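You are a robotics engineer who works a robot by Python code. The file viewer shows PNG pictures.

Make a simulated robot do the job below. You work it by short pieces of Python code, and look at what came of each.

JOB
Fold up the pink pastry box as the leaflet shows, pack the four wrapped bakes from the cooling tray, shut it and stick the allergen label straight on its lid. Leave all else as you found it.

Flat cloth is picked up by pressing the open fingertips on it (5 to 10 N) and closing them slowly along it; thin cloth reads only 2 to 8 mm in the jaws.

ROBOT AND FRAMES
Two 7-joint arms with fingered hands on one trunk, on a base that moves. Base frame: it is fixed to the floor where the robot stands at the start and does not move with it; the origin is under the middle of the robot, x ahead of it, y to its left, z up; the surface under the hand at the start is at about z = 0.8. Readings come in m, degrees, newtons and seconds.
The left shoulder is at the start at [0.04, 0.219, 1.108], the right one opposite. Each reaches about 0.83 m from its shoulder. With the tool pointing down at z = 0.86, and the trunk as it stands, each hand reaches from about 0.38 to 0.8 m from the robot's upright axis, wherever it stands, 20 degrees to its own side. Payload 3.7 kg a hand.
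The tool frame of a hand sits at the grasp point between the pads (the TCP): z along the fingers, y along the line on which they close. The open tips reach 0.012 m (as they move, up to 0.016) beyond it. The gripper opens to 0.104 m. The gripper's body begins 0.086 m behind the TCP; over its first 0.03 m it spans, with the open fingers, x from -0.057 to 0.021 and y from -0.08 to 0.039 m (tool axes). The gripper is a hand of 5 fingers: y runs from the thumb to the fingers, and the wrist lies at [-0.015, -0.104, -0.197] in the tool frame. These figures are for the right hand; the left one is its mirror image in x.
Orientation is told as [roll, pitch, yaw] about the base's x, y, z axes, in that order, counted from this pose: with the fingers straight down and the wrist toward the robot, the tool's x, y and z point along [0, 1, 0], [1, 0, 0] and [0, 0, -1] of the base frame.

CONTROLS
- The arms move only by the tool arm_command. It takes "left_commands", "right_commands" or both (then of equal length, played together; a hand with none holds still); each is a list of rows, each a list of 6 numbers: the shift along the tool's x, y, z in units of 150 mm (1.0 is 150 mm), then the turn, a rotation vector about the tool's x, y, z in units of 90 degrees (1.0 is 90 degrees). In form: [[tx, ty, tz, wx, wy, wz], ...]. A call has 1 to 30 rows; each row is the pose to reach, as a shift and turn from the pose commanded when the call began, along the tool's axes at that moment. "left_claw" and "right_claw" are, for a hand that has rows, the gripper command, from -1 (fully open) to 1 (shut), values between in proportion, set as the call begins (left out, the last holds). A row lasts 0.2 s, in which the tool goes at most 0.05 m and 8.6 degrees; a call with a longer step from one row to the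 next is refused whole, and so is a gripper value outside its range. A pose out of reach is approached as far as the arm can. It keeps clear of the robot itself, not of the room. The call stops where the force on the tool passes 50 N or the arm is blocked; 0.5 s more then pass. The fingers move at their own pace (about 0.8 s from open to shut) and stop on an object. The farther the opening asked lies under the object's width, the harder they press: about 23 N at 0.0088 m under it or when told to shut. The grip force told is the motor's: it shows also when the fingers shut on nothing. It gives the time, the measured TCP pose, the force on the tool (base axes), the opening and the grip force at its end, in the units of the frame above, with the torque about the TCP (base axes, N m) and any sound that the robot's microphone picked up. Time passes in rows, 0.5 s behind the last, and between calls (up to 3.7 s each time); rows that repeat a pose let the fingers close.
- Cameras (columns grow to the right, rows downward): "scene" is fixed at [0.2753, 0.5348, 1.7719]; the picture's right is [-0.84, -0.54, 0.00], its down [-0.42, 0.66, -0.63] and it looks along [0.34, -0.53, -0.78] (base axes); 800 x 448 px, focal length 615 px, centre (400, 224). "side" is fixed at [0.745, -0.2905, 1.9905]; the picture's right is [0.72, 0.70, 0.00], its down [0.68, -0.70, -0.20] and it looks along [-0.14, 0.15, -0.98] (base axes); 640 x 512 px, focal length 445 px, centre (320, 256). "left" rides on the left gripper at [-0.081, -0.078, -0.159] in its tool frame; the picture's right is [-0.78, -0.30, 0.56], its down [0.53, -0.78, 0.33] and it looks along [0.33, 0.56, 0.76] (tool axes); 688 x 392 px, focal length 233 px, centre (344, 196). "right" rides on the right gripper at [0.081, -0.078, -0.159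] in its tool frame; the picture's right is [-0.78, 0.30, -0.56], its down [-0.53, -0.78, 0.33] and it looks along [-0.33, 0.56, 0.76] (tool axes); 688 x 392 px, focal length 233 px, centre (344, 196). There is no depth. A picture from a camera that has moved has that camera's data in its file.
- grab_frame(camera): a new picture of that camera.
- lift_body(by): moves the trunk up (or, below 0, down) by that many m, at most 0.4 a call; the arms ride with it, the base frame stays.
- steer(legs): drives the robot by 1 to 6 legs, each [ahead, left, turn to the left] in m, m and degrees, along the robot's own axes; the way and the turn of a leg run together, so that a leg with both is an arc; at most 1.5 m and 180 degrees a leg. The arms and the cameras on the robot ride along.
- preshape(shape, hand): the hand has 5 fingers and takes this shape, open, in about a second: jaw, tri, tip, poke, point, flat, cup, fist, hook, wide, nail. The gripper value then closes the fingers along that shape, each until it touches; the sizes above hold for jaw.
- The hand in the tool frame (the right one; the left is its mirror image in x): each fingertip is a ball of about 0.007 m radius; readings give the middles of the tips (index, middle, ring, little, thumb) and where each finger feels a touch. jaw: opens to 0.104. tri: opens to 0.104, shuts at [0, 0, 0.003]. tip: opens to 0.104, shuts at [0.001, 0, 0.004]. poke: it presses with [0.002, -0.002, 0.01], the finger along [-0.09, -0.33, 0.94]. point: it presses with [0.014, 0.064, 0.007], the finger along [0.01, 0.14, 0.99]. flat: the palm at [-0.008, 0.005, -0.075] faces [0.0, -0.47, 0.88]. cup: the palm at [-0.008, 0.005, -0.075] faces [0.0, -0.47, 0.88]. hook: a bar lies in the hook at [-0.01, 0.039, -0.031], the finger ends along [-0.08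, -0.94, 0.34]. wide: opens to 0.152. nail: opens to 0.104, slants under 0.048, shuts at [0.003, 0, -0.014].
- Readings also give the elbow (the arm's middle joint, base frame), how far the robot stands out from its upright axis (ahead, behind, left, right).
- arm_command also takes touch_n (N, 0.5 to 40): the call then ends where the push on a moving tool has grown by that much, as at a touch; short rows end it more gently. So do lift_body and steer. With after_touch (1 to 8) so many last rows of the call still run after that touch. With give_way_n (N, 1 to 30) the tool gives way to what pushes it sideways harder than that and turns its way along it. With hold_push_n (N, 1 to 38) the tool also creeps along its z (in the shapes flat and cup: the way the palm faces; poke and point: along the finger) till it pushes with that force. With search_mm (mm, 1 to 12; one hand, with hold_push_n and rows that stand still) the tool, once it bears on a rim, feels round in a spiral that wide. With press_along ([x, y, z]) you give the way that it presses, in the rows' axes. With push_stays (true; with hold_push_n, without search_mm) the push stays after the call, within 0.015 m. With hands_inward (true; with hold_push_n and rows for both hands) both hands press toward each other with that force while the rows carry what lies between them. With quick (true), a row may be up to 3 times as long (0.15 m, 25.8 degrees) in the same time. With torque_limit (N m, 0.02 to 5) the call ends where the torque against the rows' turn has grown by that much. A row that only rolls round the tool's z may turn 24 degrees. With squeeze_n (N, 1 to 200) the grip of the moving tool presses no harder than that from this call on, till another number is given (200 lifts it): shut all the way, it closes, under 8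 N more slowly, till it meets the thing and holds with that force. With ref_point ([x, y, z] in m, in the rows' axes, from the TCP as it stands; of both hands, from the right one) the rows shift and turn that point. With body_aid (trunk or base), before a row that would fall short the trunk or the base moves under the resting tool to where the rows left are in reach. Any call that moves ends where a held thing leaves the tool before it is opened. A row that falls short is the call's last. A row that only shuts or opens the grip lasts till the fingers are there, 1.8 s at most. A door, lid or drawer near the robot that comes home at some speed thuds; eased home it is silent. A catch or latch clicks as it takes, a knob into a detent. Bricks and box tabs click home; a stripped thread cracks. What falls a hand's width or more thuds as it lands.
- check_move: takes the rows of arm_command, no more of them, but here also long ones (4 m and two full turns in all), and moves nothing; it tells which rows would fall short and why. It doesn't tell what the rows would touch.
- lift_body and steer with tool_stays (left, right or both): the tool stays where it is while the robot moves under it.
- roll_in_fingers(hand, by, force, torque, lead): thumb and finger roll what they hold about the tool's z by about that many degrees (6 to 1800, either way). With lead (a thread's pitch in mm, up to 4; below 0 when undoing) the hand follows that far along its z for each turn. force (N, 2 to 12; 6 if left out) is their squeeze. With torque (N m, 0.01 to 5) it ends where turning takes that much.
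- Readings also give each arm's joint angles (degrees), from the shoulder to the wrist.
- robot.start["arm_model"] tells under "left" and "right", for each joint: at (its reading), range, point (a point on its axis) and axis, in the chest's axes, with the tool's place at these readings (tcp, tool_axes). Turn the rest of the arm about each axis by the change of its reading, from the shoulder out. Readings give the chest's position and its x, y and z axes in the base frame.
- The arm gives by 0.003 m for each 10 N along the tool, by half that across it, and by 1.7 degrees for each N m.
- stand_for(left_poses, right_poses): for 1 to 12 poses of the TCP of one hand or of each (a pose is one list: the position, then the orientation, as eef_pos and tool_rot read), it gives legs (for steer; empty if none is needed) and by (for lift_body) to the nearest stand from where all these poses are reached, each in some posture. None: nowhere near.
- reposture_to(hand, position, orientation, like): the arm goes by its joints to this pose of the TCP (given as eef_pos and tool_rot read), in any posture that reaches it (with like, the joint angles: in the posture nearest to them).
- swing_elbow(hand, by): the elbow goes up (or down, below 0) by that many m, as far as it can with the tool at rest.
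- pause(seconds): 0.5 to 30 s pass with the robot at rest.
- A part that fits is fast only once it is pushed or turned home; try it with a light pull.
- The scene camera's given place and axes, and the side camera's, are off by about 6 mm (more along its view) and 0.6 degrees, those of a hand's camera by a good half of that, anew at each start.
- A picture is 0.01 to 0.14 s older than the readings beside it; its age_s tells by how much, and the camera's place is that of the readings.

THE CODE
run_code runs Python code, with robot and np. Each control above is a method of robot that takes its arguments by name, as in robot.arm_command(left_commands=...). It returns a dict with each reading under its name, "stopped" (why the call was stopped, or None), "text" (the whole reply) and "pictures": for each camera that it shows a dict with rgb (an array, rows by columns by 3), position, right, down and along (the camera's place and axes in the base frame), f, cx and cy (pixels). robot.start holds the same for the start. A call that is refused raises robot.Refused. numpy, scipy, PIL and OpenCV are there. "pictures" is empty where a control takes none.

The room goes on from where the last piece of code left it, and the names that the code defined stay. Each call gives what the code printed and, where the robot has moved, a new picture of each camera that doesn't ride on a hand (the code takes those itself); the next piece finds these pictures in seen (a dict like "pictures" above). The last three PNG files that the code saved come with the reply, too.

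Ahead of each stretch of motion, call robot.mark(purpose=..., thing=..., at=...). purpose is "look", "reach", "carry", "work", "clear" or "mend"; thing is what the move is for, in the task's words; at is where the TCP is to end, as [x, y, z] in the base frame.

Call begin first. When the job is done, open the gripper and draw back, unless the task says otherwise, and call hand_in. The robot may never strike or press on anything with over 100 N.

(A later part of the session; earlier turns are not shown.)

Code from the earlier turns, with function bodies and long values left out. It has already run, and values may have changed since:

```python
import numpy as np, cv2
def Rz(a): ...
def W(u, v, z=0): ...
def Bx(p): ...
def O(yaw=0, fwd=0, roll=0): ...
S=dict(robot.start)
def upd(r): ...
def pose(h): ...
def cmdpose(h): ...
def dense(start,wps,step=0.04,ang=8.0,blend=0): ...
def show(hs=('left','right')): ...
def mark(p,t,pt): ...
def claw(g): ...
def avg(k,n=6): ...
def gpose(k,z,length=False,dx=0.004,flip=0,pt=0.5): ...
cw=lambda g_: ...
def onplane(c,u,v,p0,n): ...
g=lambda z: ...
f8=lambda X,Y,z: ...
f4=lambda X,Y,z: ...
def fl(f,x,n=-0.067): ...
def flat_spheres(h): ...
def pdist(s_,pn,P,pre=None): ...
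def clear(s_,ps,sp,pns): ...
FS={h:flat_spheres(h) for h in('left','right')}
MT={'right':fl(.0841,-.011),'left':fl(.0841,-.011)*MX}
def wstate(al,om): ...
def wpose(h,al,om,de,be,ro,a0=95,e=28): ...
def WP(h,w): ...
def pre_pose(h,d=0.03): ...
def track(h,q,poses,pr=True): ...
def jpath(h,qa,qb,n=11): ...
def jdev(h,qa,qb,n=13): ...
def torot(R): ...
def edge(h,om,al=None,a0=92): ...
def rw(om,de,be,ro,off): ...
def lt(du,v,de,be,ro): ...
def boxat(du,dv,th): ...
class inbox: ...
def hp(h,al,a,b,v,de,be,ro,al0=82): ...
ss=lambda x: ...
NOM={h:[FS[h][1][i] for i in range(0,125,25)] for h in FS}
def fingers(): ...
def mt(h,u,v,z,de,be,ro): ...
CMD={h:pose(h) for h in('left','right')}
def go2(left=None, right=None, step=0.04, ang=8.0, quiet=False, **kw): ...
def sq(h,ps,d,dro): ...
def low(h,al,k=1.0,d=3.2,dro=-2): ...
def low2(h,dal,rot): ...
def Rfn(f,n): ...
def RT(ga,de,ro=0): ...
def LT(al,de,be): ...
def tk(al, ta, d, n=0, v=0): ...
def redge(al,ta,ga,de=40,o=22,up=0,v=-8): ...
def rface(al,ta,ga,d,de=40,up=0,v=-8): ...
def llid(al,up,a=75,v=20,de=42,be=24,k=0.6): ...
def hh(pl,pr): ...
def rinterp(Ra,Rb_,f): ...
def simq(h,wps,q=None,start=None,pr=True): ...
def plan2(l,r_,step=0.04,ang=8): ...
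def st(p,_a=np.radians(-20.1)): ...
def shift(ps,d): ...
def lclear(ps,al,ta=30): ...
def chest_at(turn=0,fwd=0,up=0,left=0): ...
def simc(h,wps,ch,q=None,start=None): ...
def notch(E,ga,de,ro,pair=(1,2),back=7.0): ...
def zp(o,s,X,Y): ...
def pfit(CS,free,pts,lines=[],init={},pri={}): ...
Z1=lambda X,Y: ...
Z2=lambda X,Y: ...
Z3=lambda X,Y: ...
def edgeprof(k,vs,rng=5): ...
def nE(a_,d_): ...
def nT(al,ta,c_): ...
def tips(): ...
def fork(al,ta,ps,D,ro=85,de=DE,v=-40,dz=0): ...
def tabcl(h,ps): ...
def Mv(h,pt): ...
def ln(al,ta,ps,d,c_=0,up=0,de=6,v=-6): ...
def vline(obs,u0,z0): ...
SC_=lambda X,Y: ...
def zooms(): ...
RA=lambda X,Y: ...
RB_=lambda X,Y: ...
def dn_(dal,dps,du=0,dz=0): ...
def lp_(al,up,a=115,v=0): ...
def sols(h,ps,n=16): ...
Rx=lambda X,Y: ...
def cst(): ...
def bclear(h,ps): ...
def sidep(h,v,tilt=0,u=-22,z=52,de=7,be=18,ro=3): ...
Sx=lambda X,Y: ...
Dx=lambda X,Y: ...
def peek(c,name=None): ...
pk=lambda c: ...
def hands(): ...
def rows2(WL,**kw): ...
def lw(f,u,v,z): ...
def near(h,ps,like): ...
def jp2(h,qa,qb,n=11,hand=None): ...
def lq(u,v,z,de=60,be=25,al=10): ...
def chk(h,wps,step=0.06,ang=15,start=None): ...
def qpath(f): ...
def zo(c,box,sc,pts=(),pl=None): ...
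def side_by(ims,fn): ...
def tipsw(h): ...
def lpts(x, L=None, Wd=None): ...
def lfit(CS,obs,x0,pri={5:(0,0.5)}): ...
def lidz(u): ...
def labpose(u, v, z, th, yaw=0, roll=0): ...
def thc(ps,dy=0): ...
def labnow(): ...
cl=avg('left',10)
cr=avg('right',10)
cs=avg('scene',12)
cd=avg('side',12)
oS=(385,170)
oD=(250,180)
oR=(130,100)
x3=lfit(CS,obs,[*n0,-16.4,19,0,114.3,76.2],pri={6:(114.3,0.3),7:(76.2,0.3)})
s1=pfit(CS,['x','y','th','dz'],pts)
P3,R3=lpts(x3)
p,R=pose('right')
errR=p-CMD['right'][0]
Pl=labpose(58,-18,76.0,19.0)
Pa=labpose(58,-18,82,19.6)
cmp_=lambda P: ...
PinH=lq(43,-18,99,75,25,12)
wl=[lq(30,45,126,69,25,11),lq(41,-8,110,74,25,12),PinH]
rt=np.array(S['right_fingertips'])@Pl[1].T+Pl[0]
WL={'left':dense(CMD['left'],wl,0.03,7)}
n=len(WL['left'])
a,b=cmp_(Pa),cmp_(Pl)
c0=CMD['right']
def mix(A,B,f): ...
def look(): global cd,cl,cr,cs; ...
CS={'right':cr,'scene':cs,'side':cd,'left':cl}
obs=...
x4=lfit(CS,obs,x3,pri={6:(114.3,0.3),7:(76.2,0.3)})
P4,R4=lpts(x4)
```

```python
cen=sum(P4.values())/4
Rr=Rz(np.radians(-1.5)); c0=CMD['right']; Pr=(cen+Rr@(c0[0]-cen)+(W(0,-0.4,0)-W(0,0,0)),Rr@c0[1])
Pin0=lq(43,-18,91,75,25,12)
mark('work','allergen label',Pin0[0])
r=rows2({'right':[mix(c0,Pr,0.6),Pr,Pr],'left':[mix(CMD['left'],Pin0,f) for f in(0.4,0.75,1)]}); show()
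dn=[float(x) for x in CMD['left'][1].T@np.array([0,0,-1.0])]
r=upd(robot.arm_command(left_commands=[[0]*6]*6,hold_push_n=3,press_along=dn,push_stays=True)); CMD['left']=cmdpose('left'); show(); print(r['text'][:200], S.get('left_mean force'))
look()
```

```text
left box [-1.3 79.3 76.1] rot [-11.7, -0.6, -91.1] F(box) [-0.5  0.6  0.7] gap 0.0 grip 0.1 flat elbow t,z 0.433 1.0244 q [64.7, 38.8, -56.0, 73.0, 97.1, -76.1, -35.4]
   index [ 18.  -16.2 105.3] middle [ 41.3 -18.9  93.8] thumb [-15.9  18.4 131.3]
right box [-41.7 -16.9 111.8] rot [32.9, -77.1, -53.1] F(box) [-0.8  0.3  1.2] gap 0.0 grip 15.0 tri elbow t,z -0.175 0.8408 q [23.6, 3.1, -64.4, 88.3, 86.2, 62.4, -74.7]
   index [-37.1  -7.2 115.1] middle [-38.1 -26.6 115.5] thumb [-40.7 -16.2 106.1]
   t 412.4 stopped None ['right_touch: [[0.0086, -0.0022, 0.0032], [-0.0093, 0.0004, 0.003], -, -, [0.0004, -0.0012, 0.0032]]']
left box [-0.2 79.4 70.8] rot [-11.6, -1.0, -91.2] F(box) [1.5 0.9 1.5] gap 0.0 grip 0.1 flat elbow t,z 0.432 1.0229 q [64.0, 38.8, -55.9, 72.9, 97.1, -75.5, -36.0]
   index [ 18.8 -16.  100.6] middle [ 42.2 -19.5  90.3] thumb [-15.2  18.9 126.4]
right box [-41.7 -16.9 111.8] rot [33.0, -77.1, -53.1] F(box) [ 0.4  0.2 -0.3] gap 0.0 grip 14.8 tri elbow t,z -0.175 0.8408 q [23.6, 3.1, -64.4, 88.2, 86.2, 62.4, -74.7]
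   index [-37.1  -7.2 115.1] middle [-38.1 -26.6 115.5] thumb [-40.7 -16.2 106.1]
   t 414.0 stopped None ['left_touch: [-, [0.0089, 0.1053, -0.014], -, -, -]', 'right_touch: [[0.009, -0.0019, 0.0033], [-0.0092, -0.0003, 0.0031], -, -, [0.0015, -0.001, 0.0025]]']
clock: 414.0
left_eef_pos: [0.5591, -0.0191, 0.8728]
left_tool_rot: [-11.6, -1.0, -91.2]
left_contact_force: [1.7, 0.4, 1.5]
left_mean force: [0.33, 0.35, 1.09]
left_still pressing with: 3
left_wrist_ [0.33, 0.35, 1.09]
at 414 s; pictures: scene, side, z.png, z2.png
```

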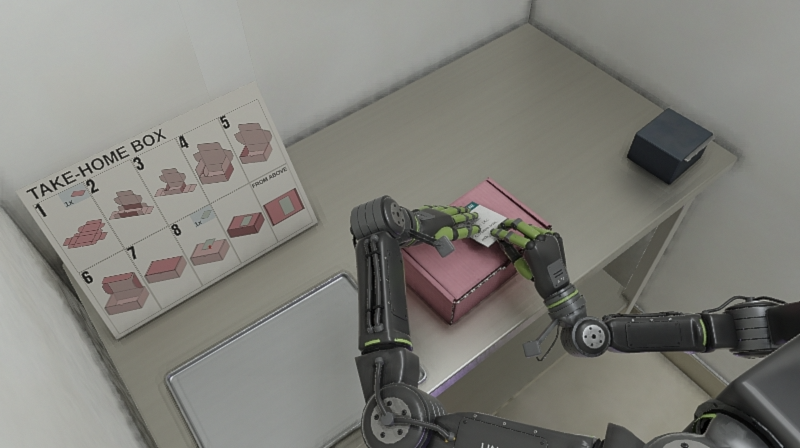

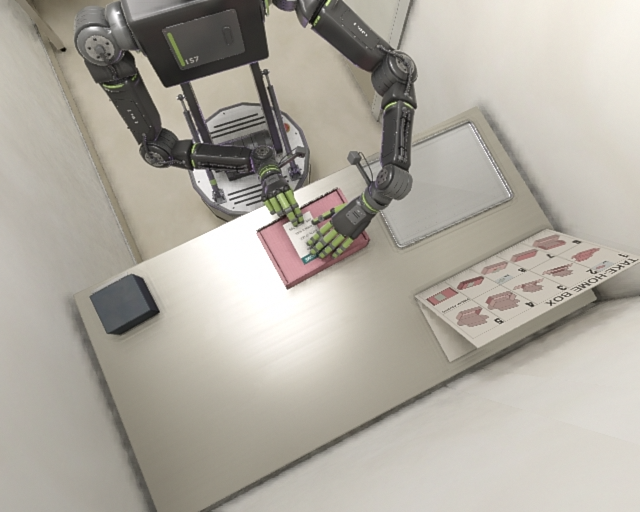

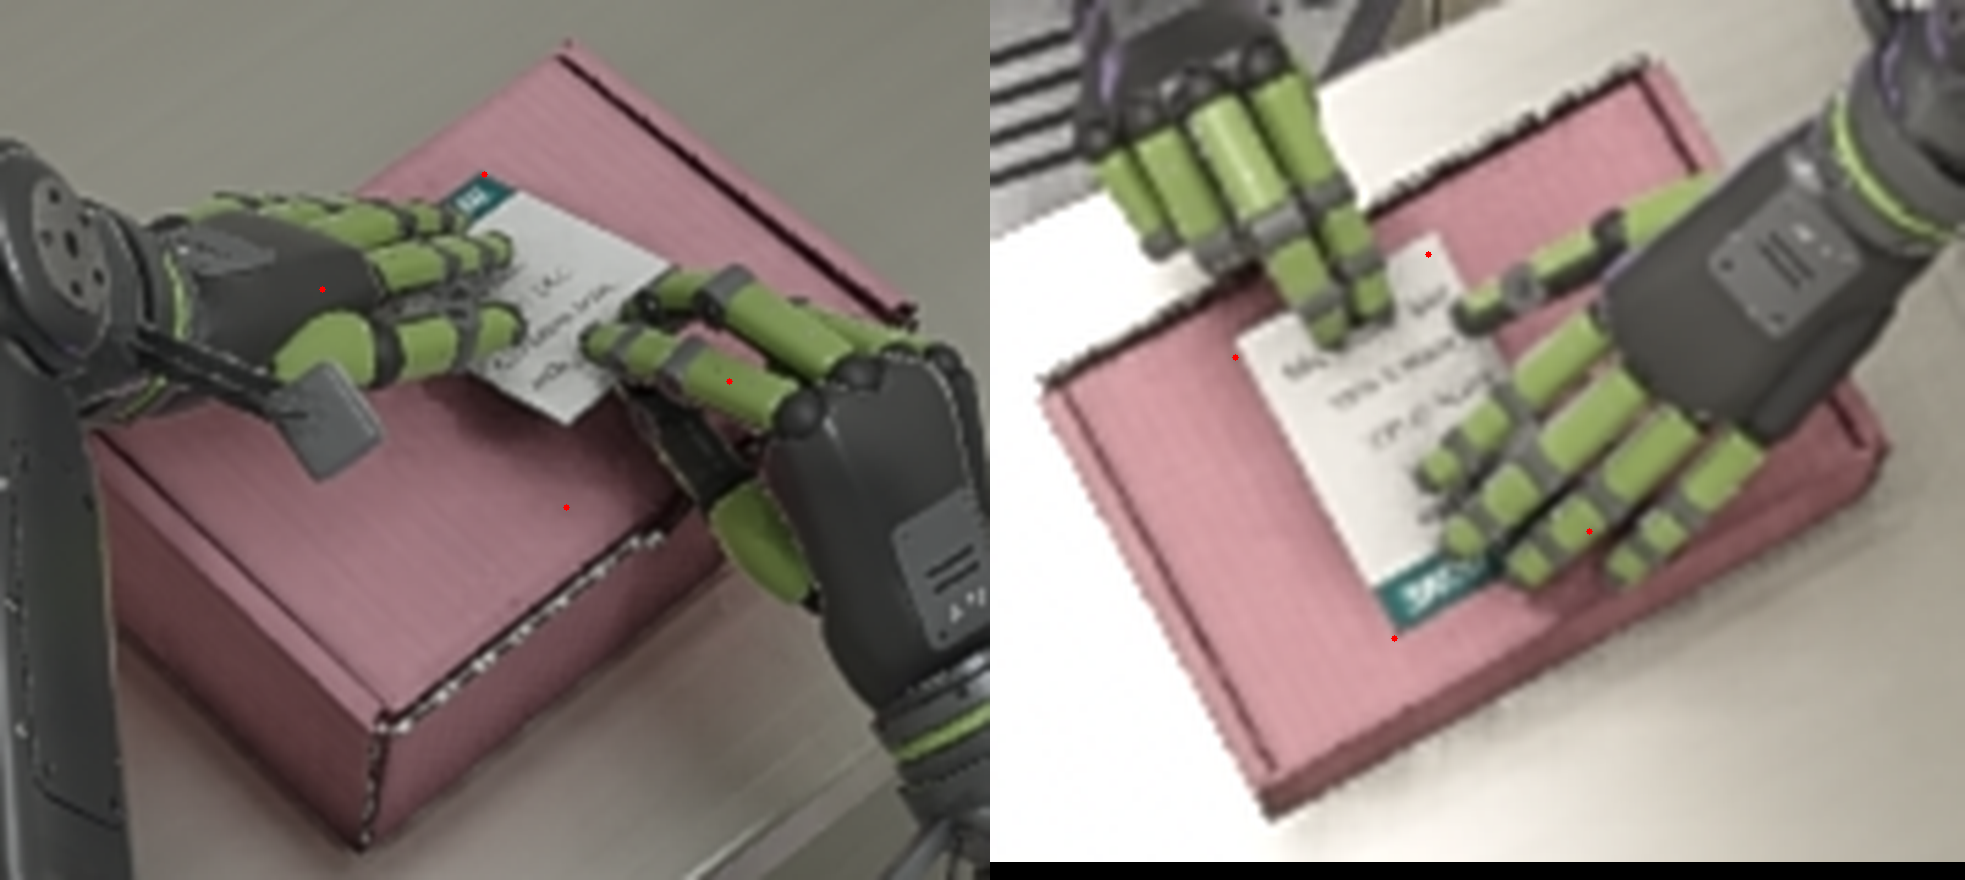

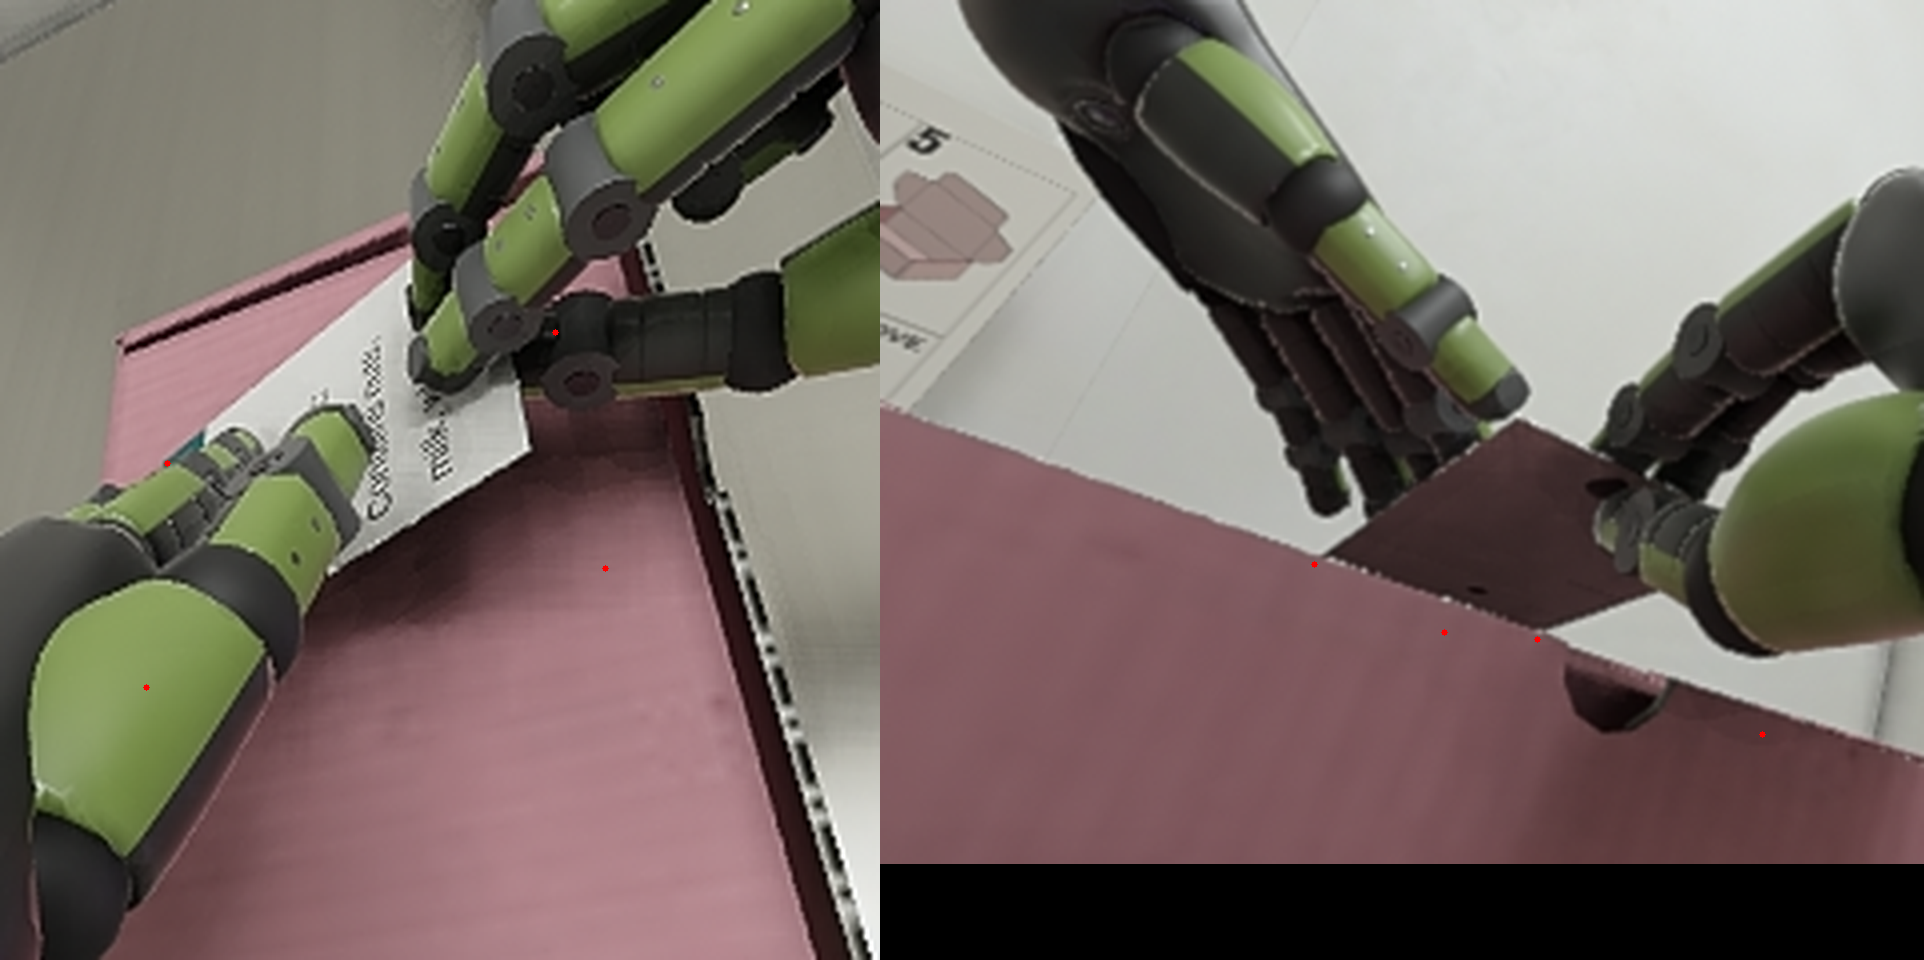

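```python
c0=CMD['right']
ws=[shift(c0,d) for d in([0,0,0.8],[0,0,1.5],[0,0,2],[-4,0,2],[-9,0,2],[-14,0,1.5],[-19,0,1.5],[-25,0,2],[-34,0,4],[-48,0,8])]
print([min(thc(w,6)) for w in ws])
mark('clear','allergen label',ws[-1][0])
r=rows2({'right':ws},right_claw=claw(11)); show(); print([l for l in r['text'].split('\n') if 'press' in l or 'sound' in l])
look()
```

```text
[5, 6, 6, 6, 8, 7, 7, 9, 15, 22]
left box [-1.4 78.7 67.5] rot [-11.7, -0.9, -91.2] F(box) [-0.5  0.3  1.7] gap 0.0 grip 0.1 flat elbow t,z 0.432 1.0189 q [63.7, 38.7, -56.0, 72.7, 96.9, -75.3, -36.2]
   index [ 17.7 -16.7  97.2] middle [ 40.1 -18.   84.7] thumb [-16.2  18.1 123. ]
right box [-88.4 -17.  119.7] rot [32.8, -77.1, -52.9] F(box) [-0.5 -0.4  0. ] gap 0.0104 grip 0.0 tri elbow t,z -0.187 0.8256 q [17.8, 5.8, -65.8, 97.7, 84.5, 63.6, -80.1]
   index [-81.3 -10.8 132.1] middle [-82.3 -27.2 131. ] thumb [-87.8 -14.8 105.6]
   t 417.3 stopped None ['left_touch: [-, [0.012, 0.1044, -0.0128], -, -, -]']
['left_still pressing with: 3']
at 417 s; pictures: scene, side, z.png, z2.png
```

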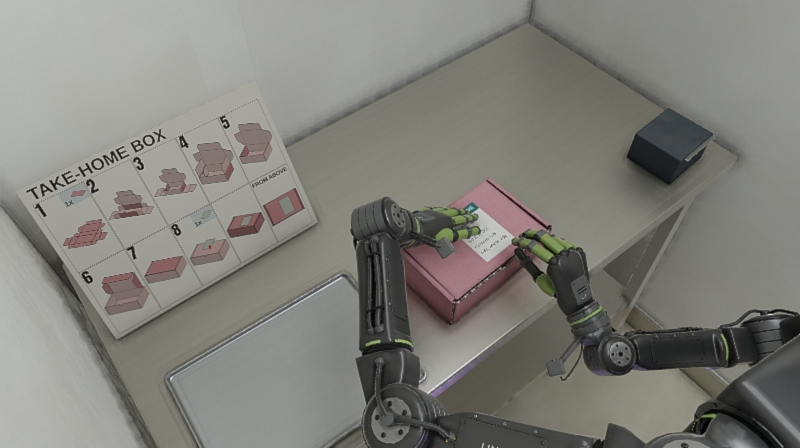

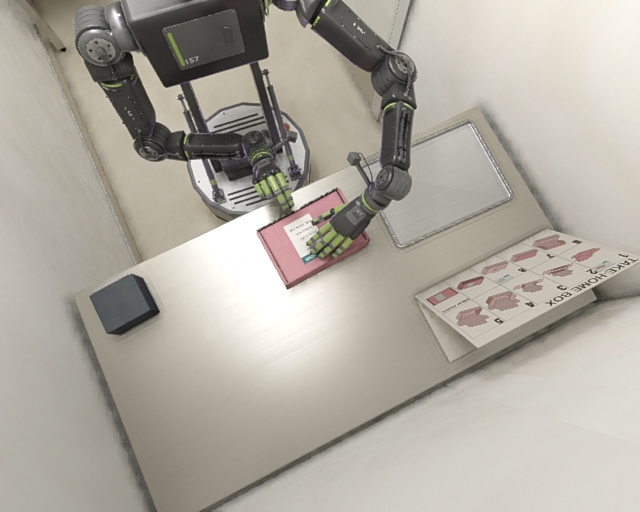

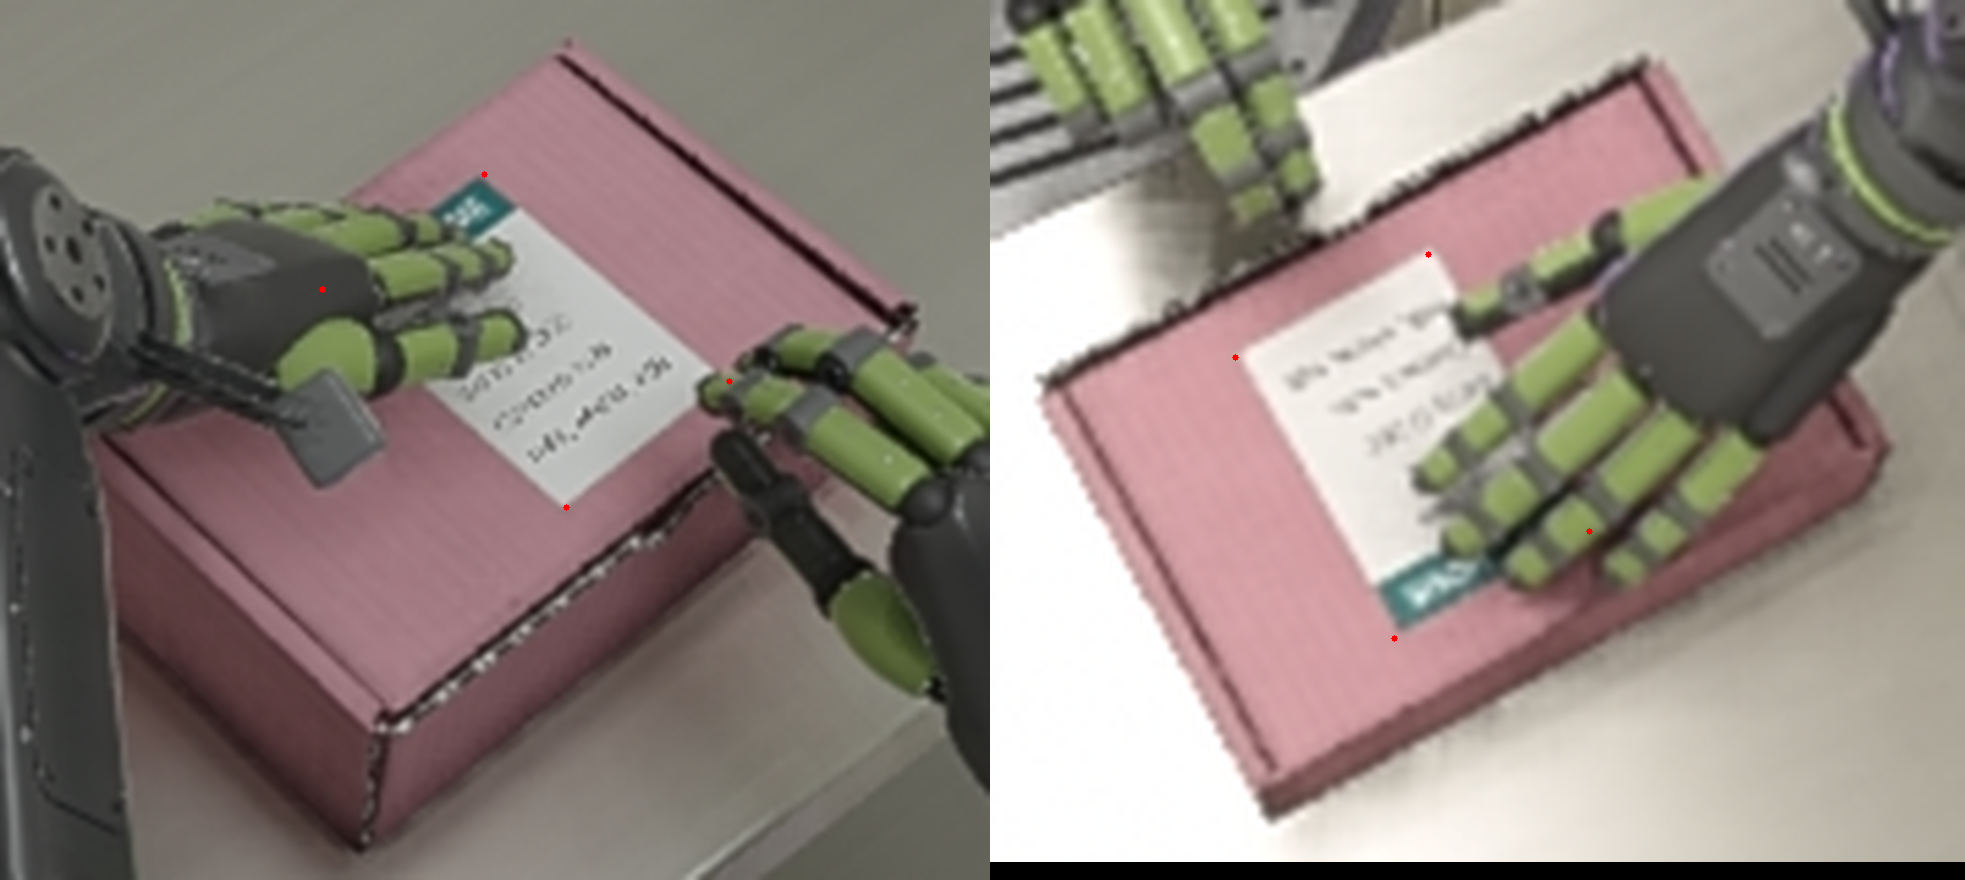

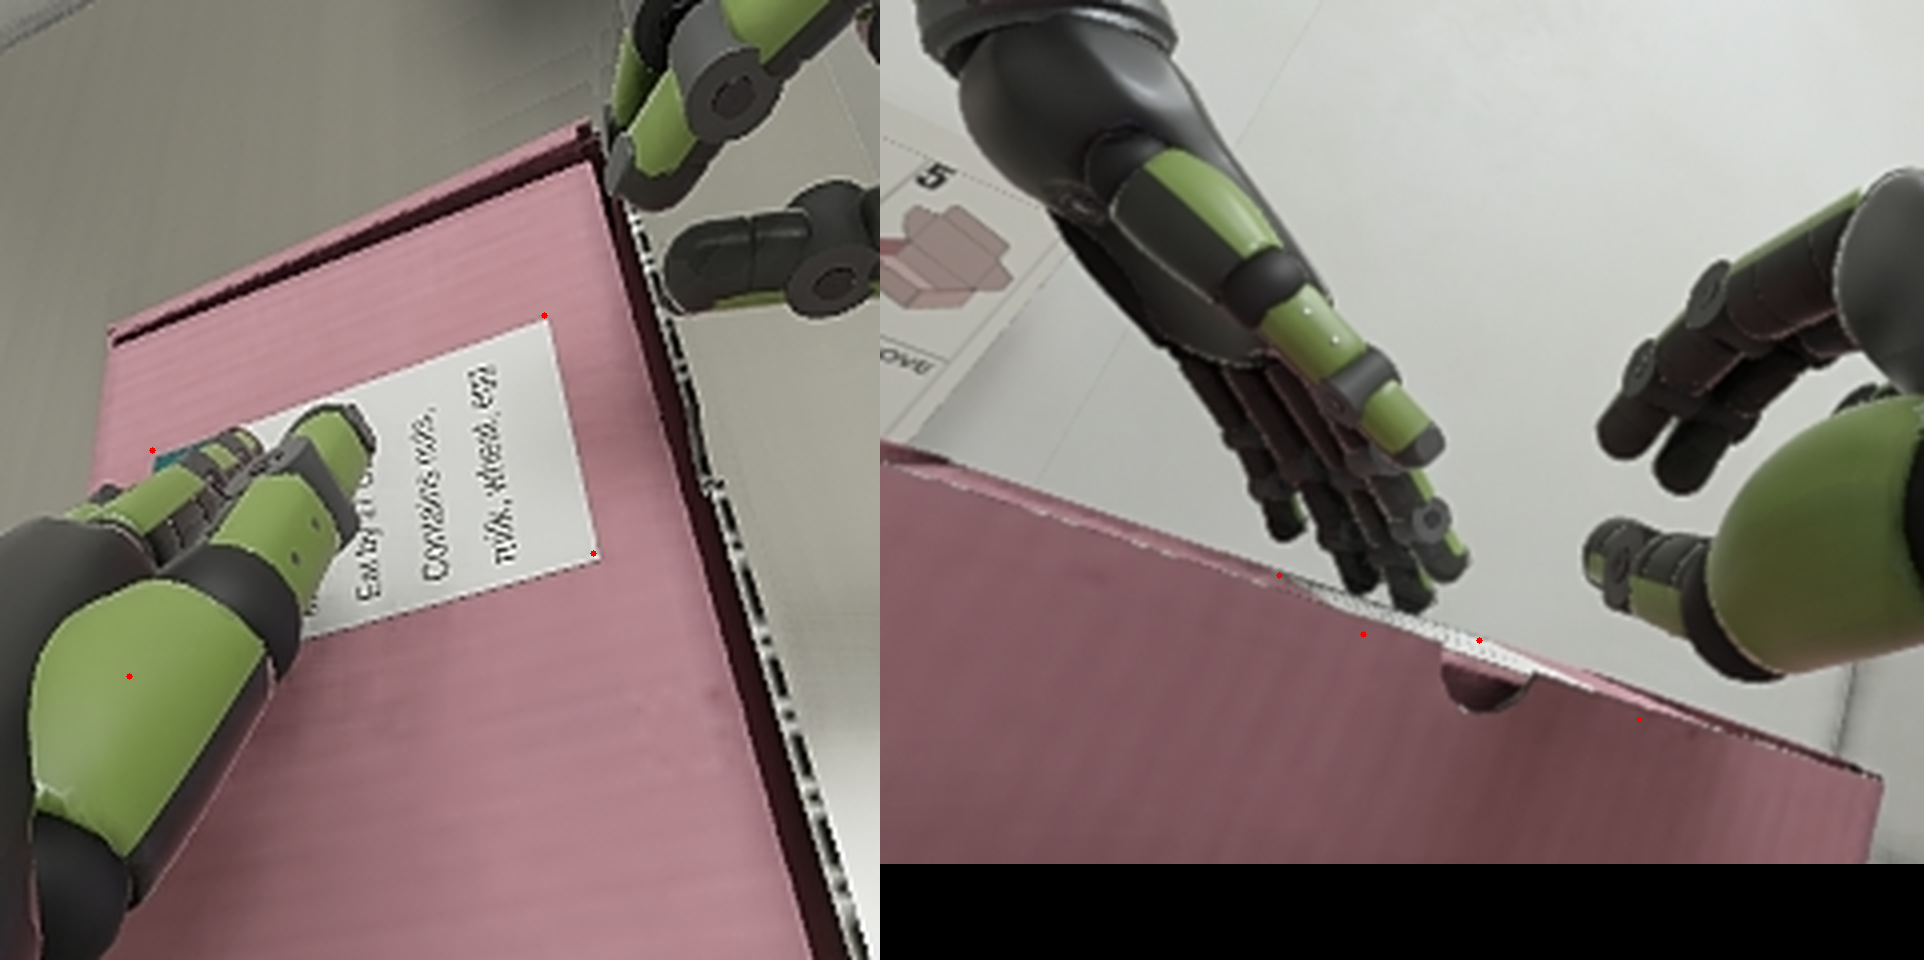

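```python
c0=CMD['right']
wr=[shift(c0,[-18,-25,14]),(W(-135,-120,160),O(8,74)),(W(-150,-215,175),O(12,72))]
print([min(thc(w,0)) for w in dense(c0,wr,0.03,8)]); print(chk('right',wr,0.04,8))
mark('clear','allergen label',wr[-1][0])
r=go2(right=wr[:1],step=0.03,quiet=True) if False else None
ps=dense(c0,wr,0.04,8); print([min(thc(w,min(50,14*(i+1)))) for i,w in enumerate(ps)])
```

```text
[37, 47, 59, 72, 85, 92, 103, 119, 137]
every row is in reach
[36, 42, 52, 64, 76, 98, 124]
at 417 s; pictures: scene, side
```

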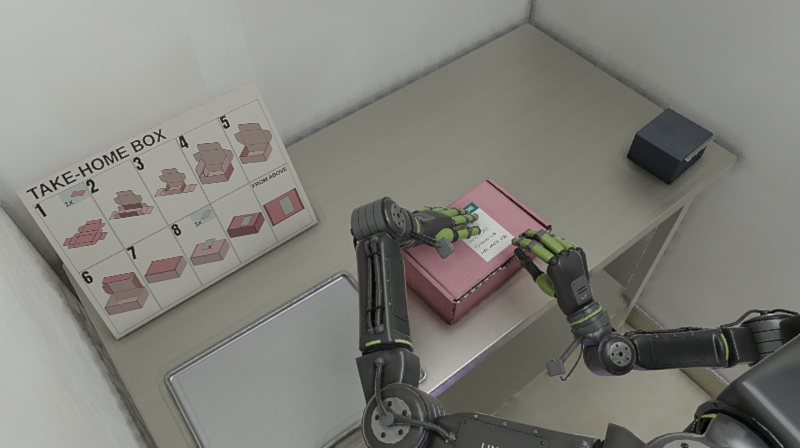

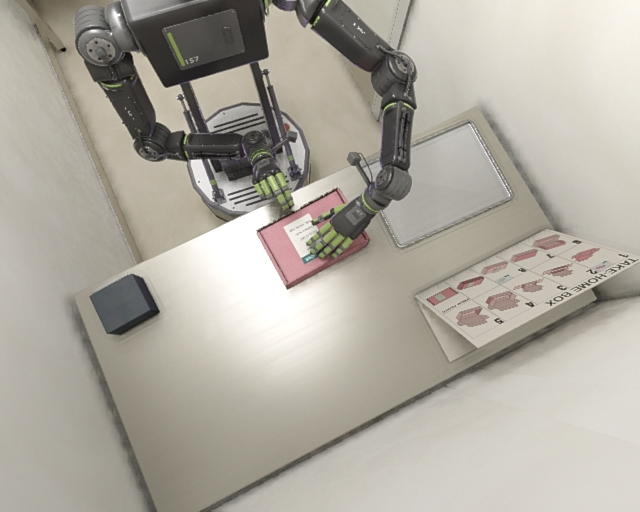

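```python
r=go2(right=wr,step=0.04,right_claw=-1)
CMD['left']=cmdpose('left'); c0=CMD['left']; tip=c0[0]+c0[1]@MT['left']; print(np.round(Bx(tip),1))
u0,v0,z0=Bx(tip)
P1=lq(u0,v0,z0,75,25,1)
mark('work','allergen label',P1[0])
ws=[mix(c0,P1,0.5),P1]+[shift(P1,[0,0,-d]) for d in(3,6,9,12,15)]
r=rows2({'left':ws},touch_n=9); show(['left']); print([l for l in r['text'].split('\n') if 'press' in l or 'sound' in l])
look()
```

```text
right box [-150.6 -214.2  174.1] rot [0.8, -71.9, -5.0] F(box) [-0.9  0.3 -0.3] gap 0.0957 grip 0.1 tri elbow t,z -0.425 0.9602 q [14.2, 59.6, -50.2, 132.6, 105.9, 42.6, -65.5]
   index [-132.9 -200.4  229. ] middle [-128.2 -217.4  229.2] thumb [-167.1 -217.6  116.7]
   t 419.9 stopped None ['left_touch: [-, [0.0114, 0.1055, -0.0142], [0.0328, 0.0972, -0.0187], -, -]']
[ 41.1 -21.8  82.5]
left box [ 4.9 77.7 54.8] rot [-0.3, -4.1, -91.8] F(box) [ 0.2 -1.7  6.8] gap 0.0 grip 0.1 flat elbow t,z 0.454 1.0108 q [59.0, 42.9, -55.1, 82.5, 90.3, -65.1, -37.6]
   index [ 17.3 -17.7  88. ] middle [ 42.5 -21.2  82.5] thumb [-21.1  17.2 106.3]
   t 422.0 stopped stopped in row 7 (left hand): the force on the tool changed by as much as was asked; the commanded pose now lies on the row's line, as far along as the tool got ['left_touch: [-, [0.0108, 0.1069, -0.0164], [0.0317, 0.096, -0.0168], -, -]']
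[]
at 425 s; pictures: scene, side, z.png, z2.png
```

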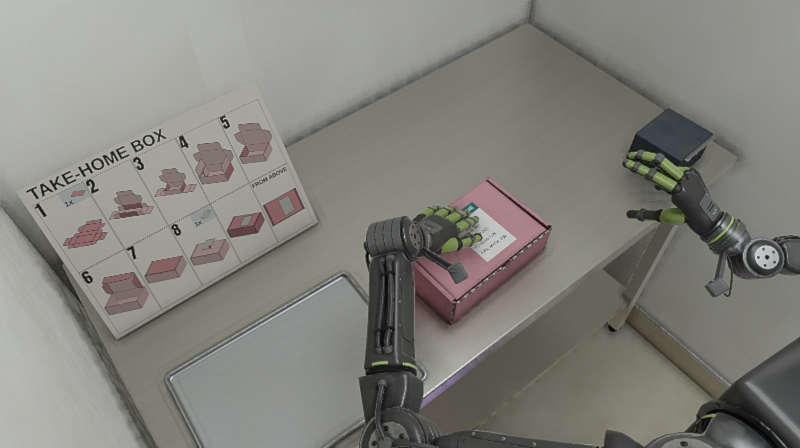

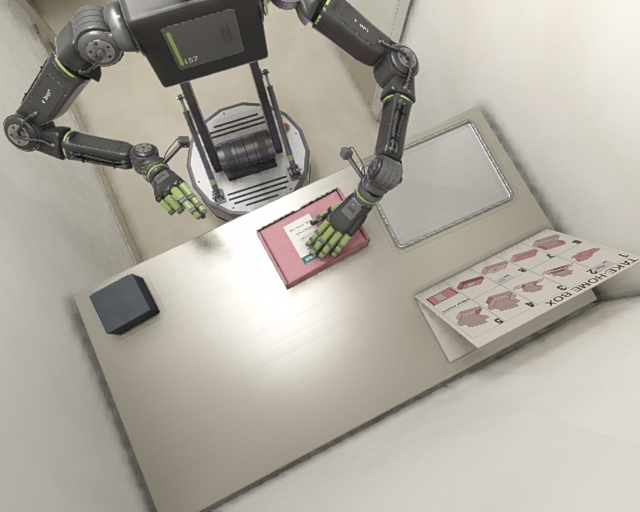

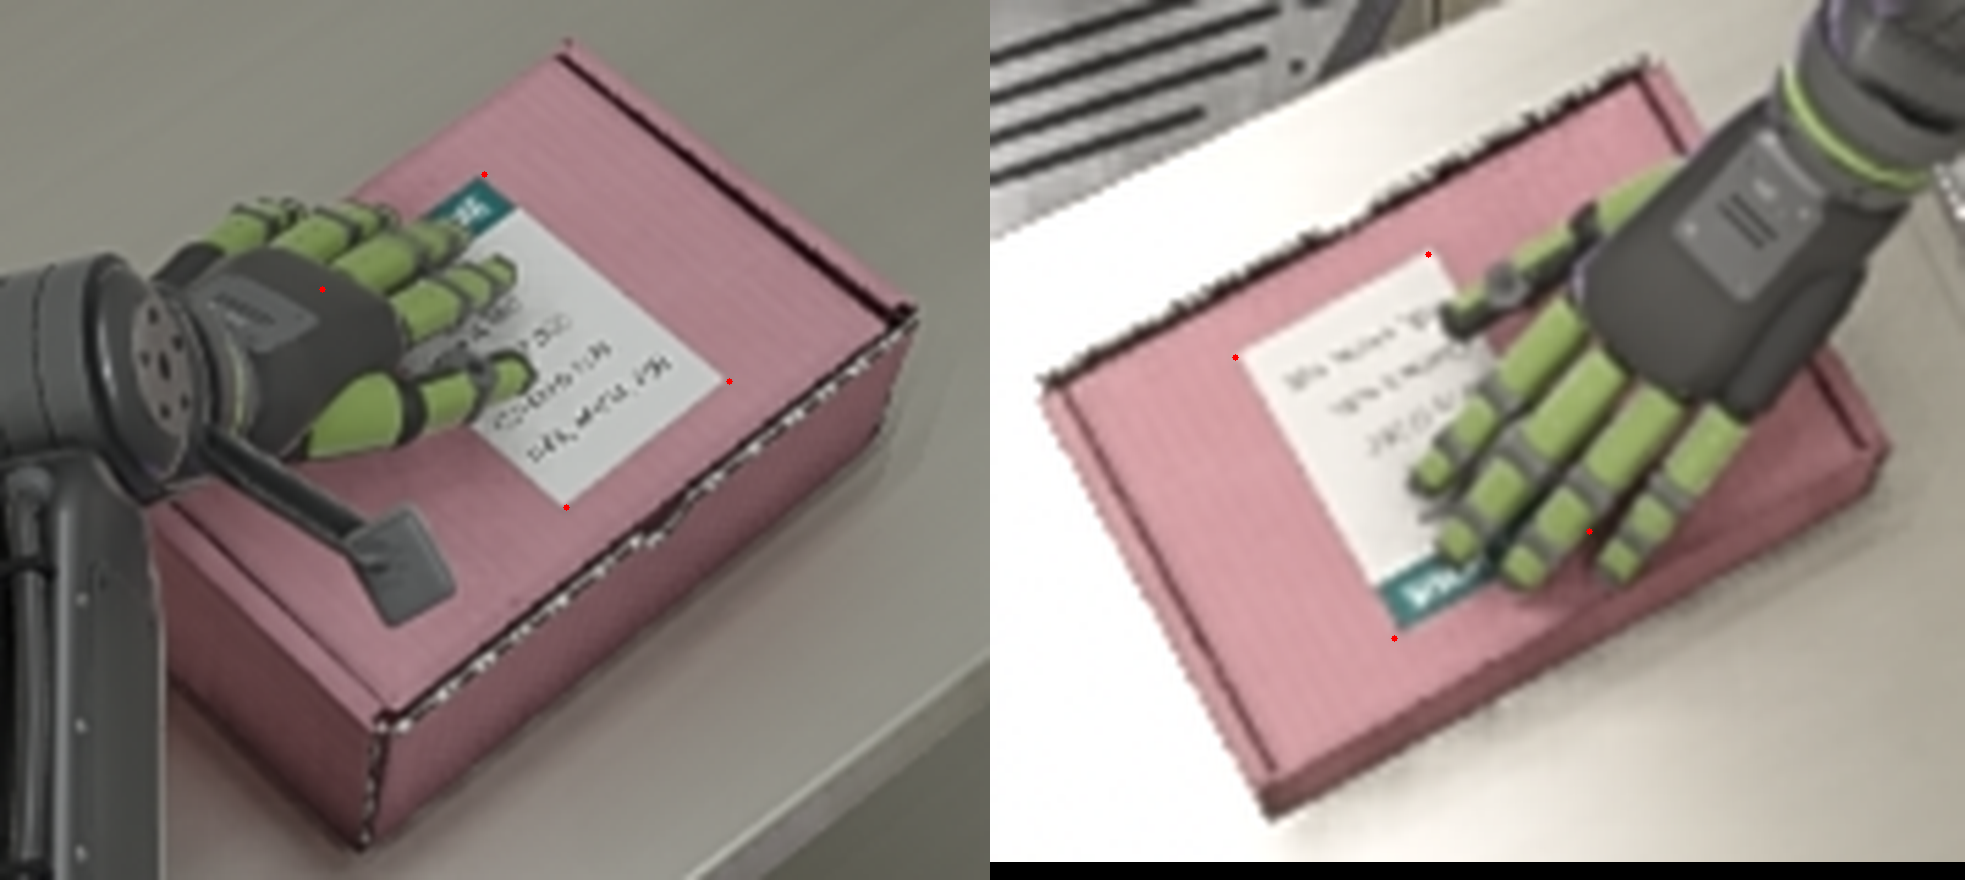

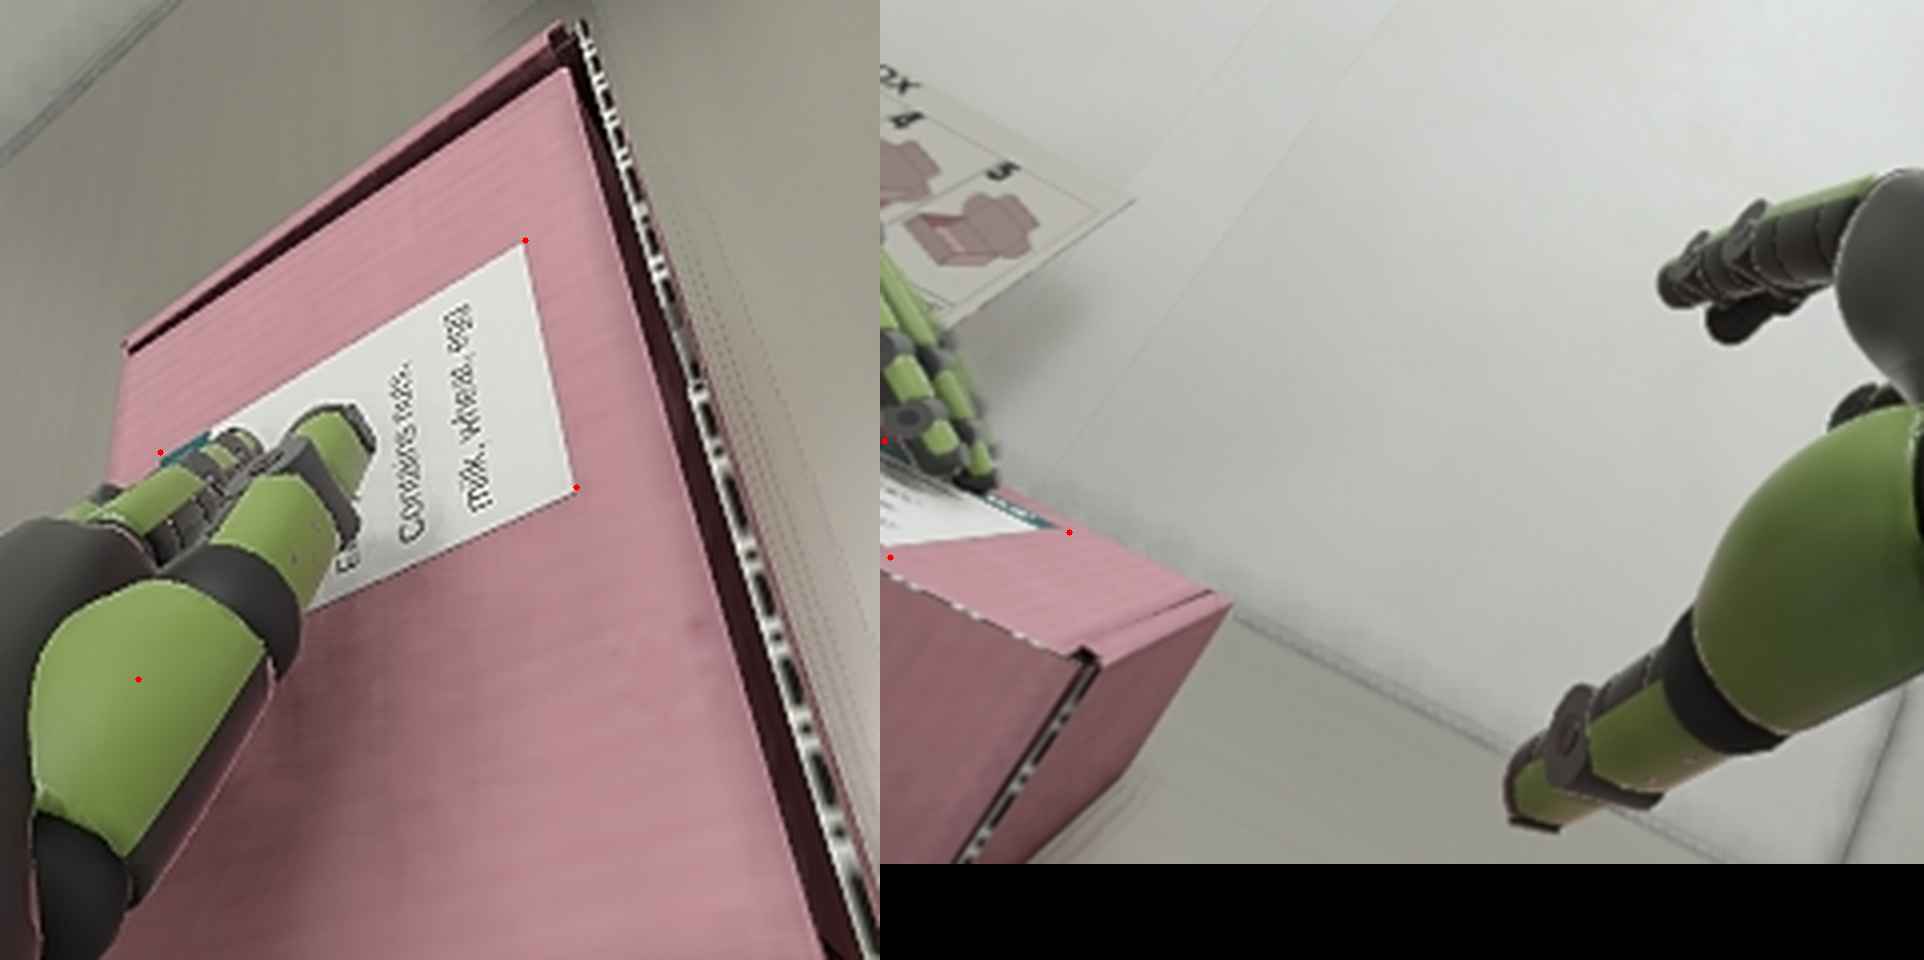

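```python
def dab(u,v,F):
    c0=CMD['left']; u0,v0,z0=Bx(c0[0]+c0[1]@MT['left']); zc=lidz(u)+5.5
    P=lq(u,v,zc+2,75,25,-1)
    mark('work','allergen label',P[0])
    up=shift(c0,[0,0,lidz(u0)+10-z0])
    r=rows2({'left':[mix(c0,up,0.6),up,shift(mix(up,P,0.5),[0,0,4]),P]})
    ws=[shift(P,[0,0,-d]) for d in(4,8,12,15,18,21,24)]
    r=rows2({'left':ws},touch_n=F); show(['left']); return r
r=dab(-2,-23,13); r=upd(robot.pause(seconds=0.8)); print(S['left_mean force'])
r=dab(-38,-23,12)
look()
```

```text
left box [-36.1  74.6  51.9] rot [1.2, -6.8, -90.0] F(box) [0.9 0.3 7.4] gap 0.0961 grip 0.1 flat elbow t,z 0.482 1.0061 q [53.0, 49.1, -54.0, 96.4, 86.4, -58.6, -29.5]
   index [-21.9 -16.8  86.8] middle [ -0.5 -20.5  81.9] thumb [-62.   15.3 104.7]
   t 428.5 stopped stopped in row 7 (left hand): the force on the tool changed by as much as was asked; the commanded pose now lies on the row's line, as far along as the tool got ['left_touch: [-, [0.007, 0.1038, -0.0126], -, -, -]']
[-0.66, 0.24, 8.17]
left box [-70.3  74.9  50.5] rot [1.8, -6.7, -90.1] F(box) [ 2.1 -0.   7.4] gap 0.0961 grip 0.0 flat elbow t,z 0.501 1.0048 q [49.9, 53.2, -53.8, 105.7, 83.1, -56.4, -23.8]
   index [-56.6 -17.3  84.2] middle [-36.6 -20.8  80. ] thumb [-96.7  15.4 102.7]
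   t 432.6 stopped stopped in row 7 (left hand): the force on the tool changed by as much as was asked; the commanded pose now lies on the row's line, as far along as the tool got ['left_touch: [-, [0.0057, 0.1037, -0.0133], -, -, -]']
at 436 s; pictures: scene, side, z.png, z2.png
```

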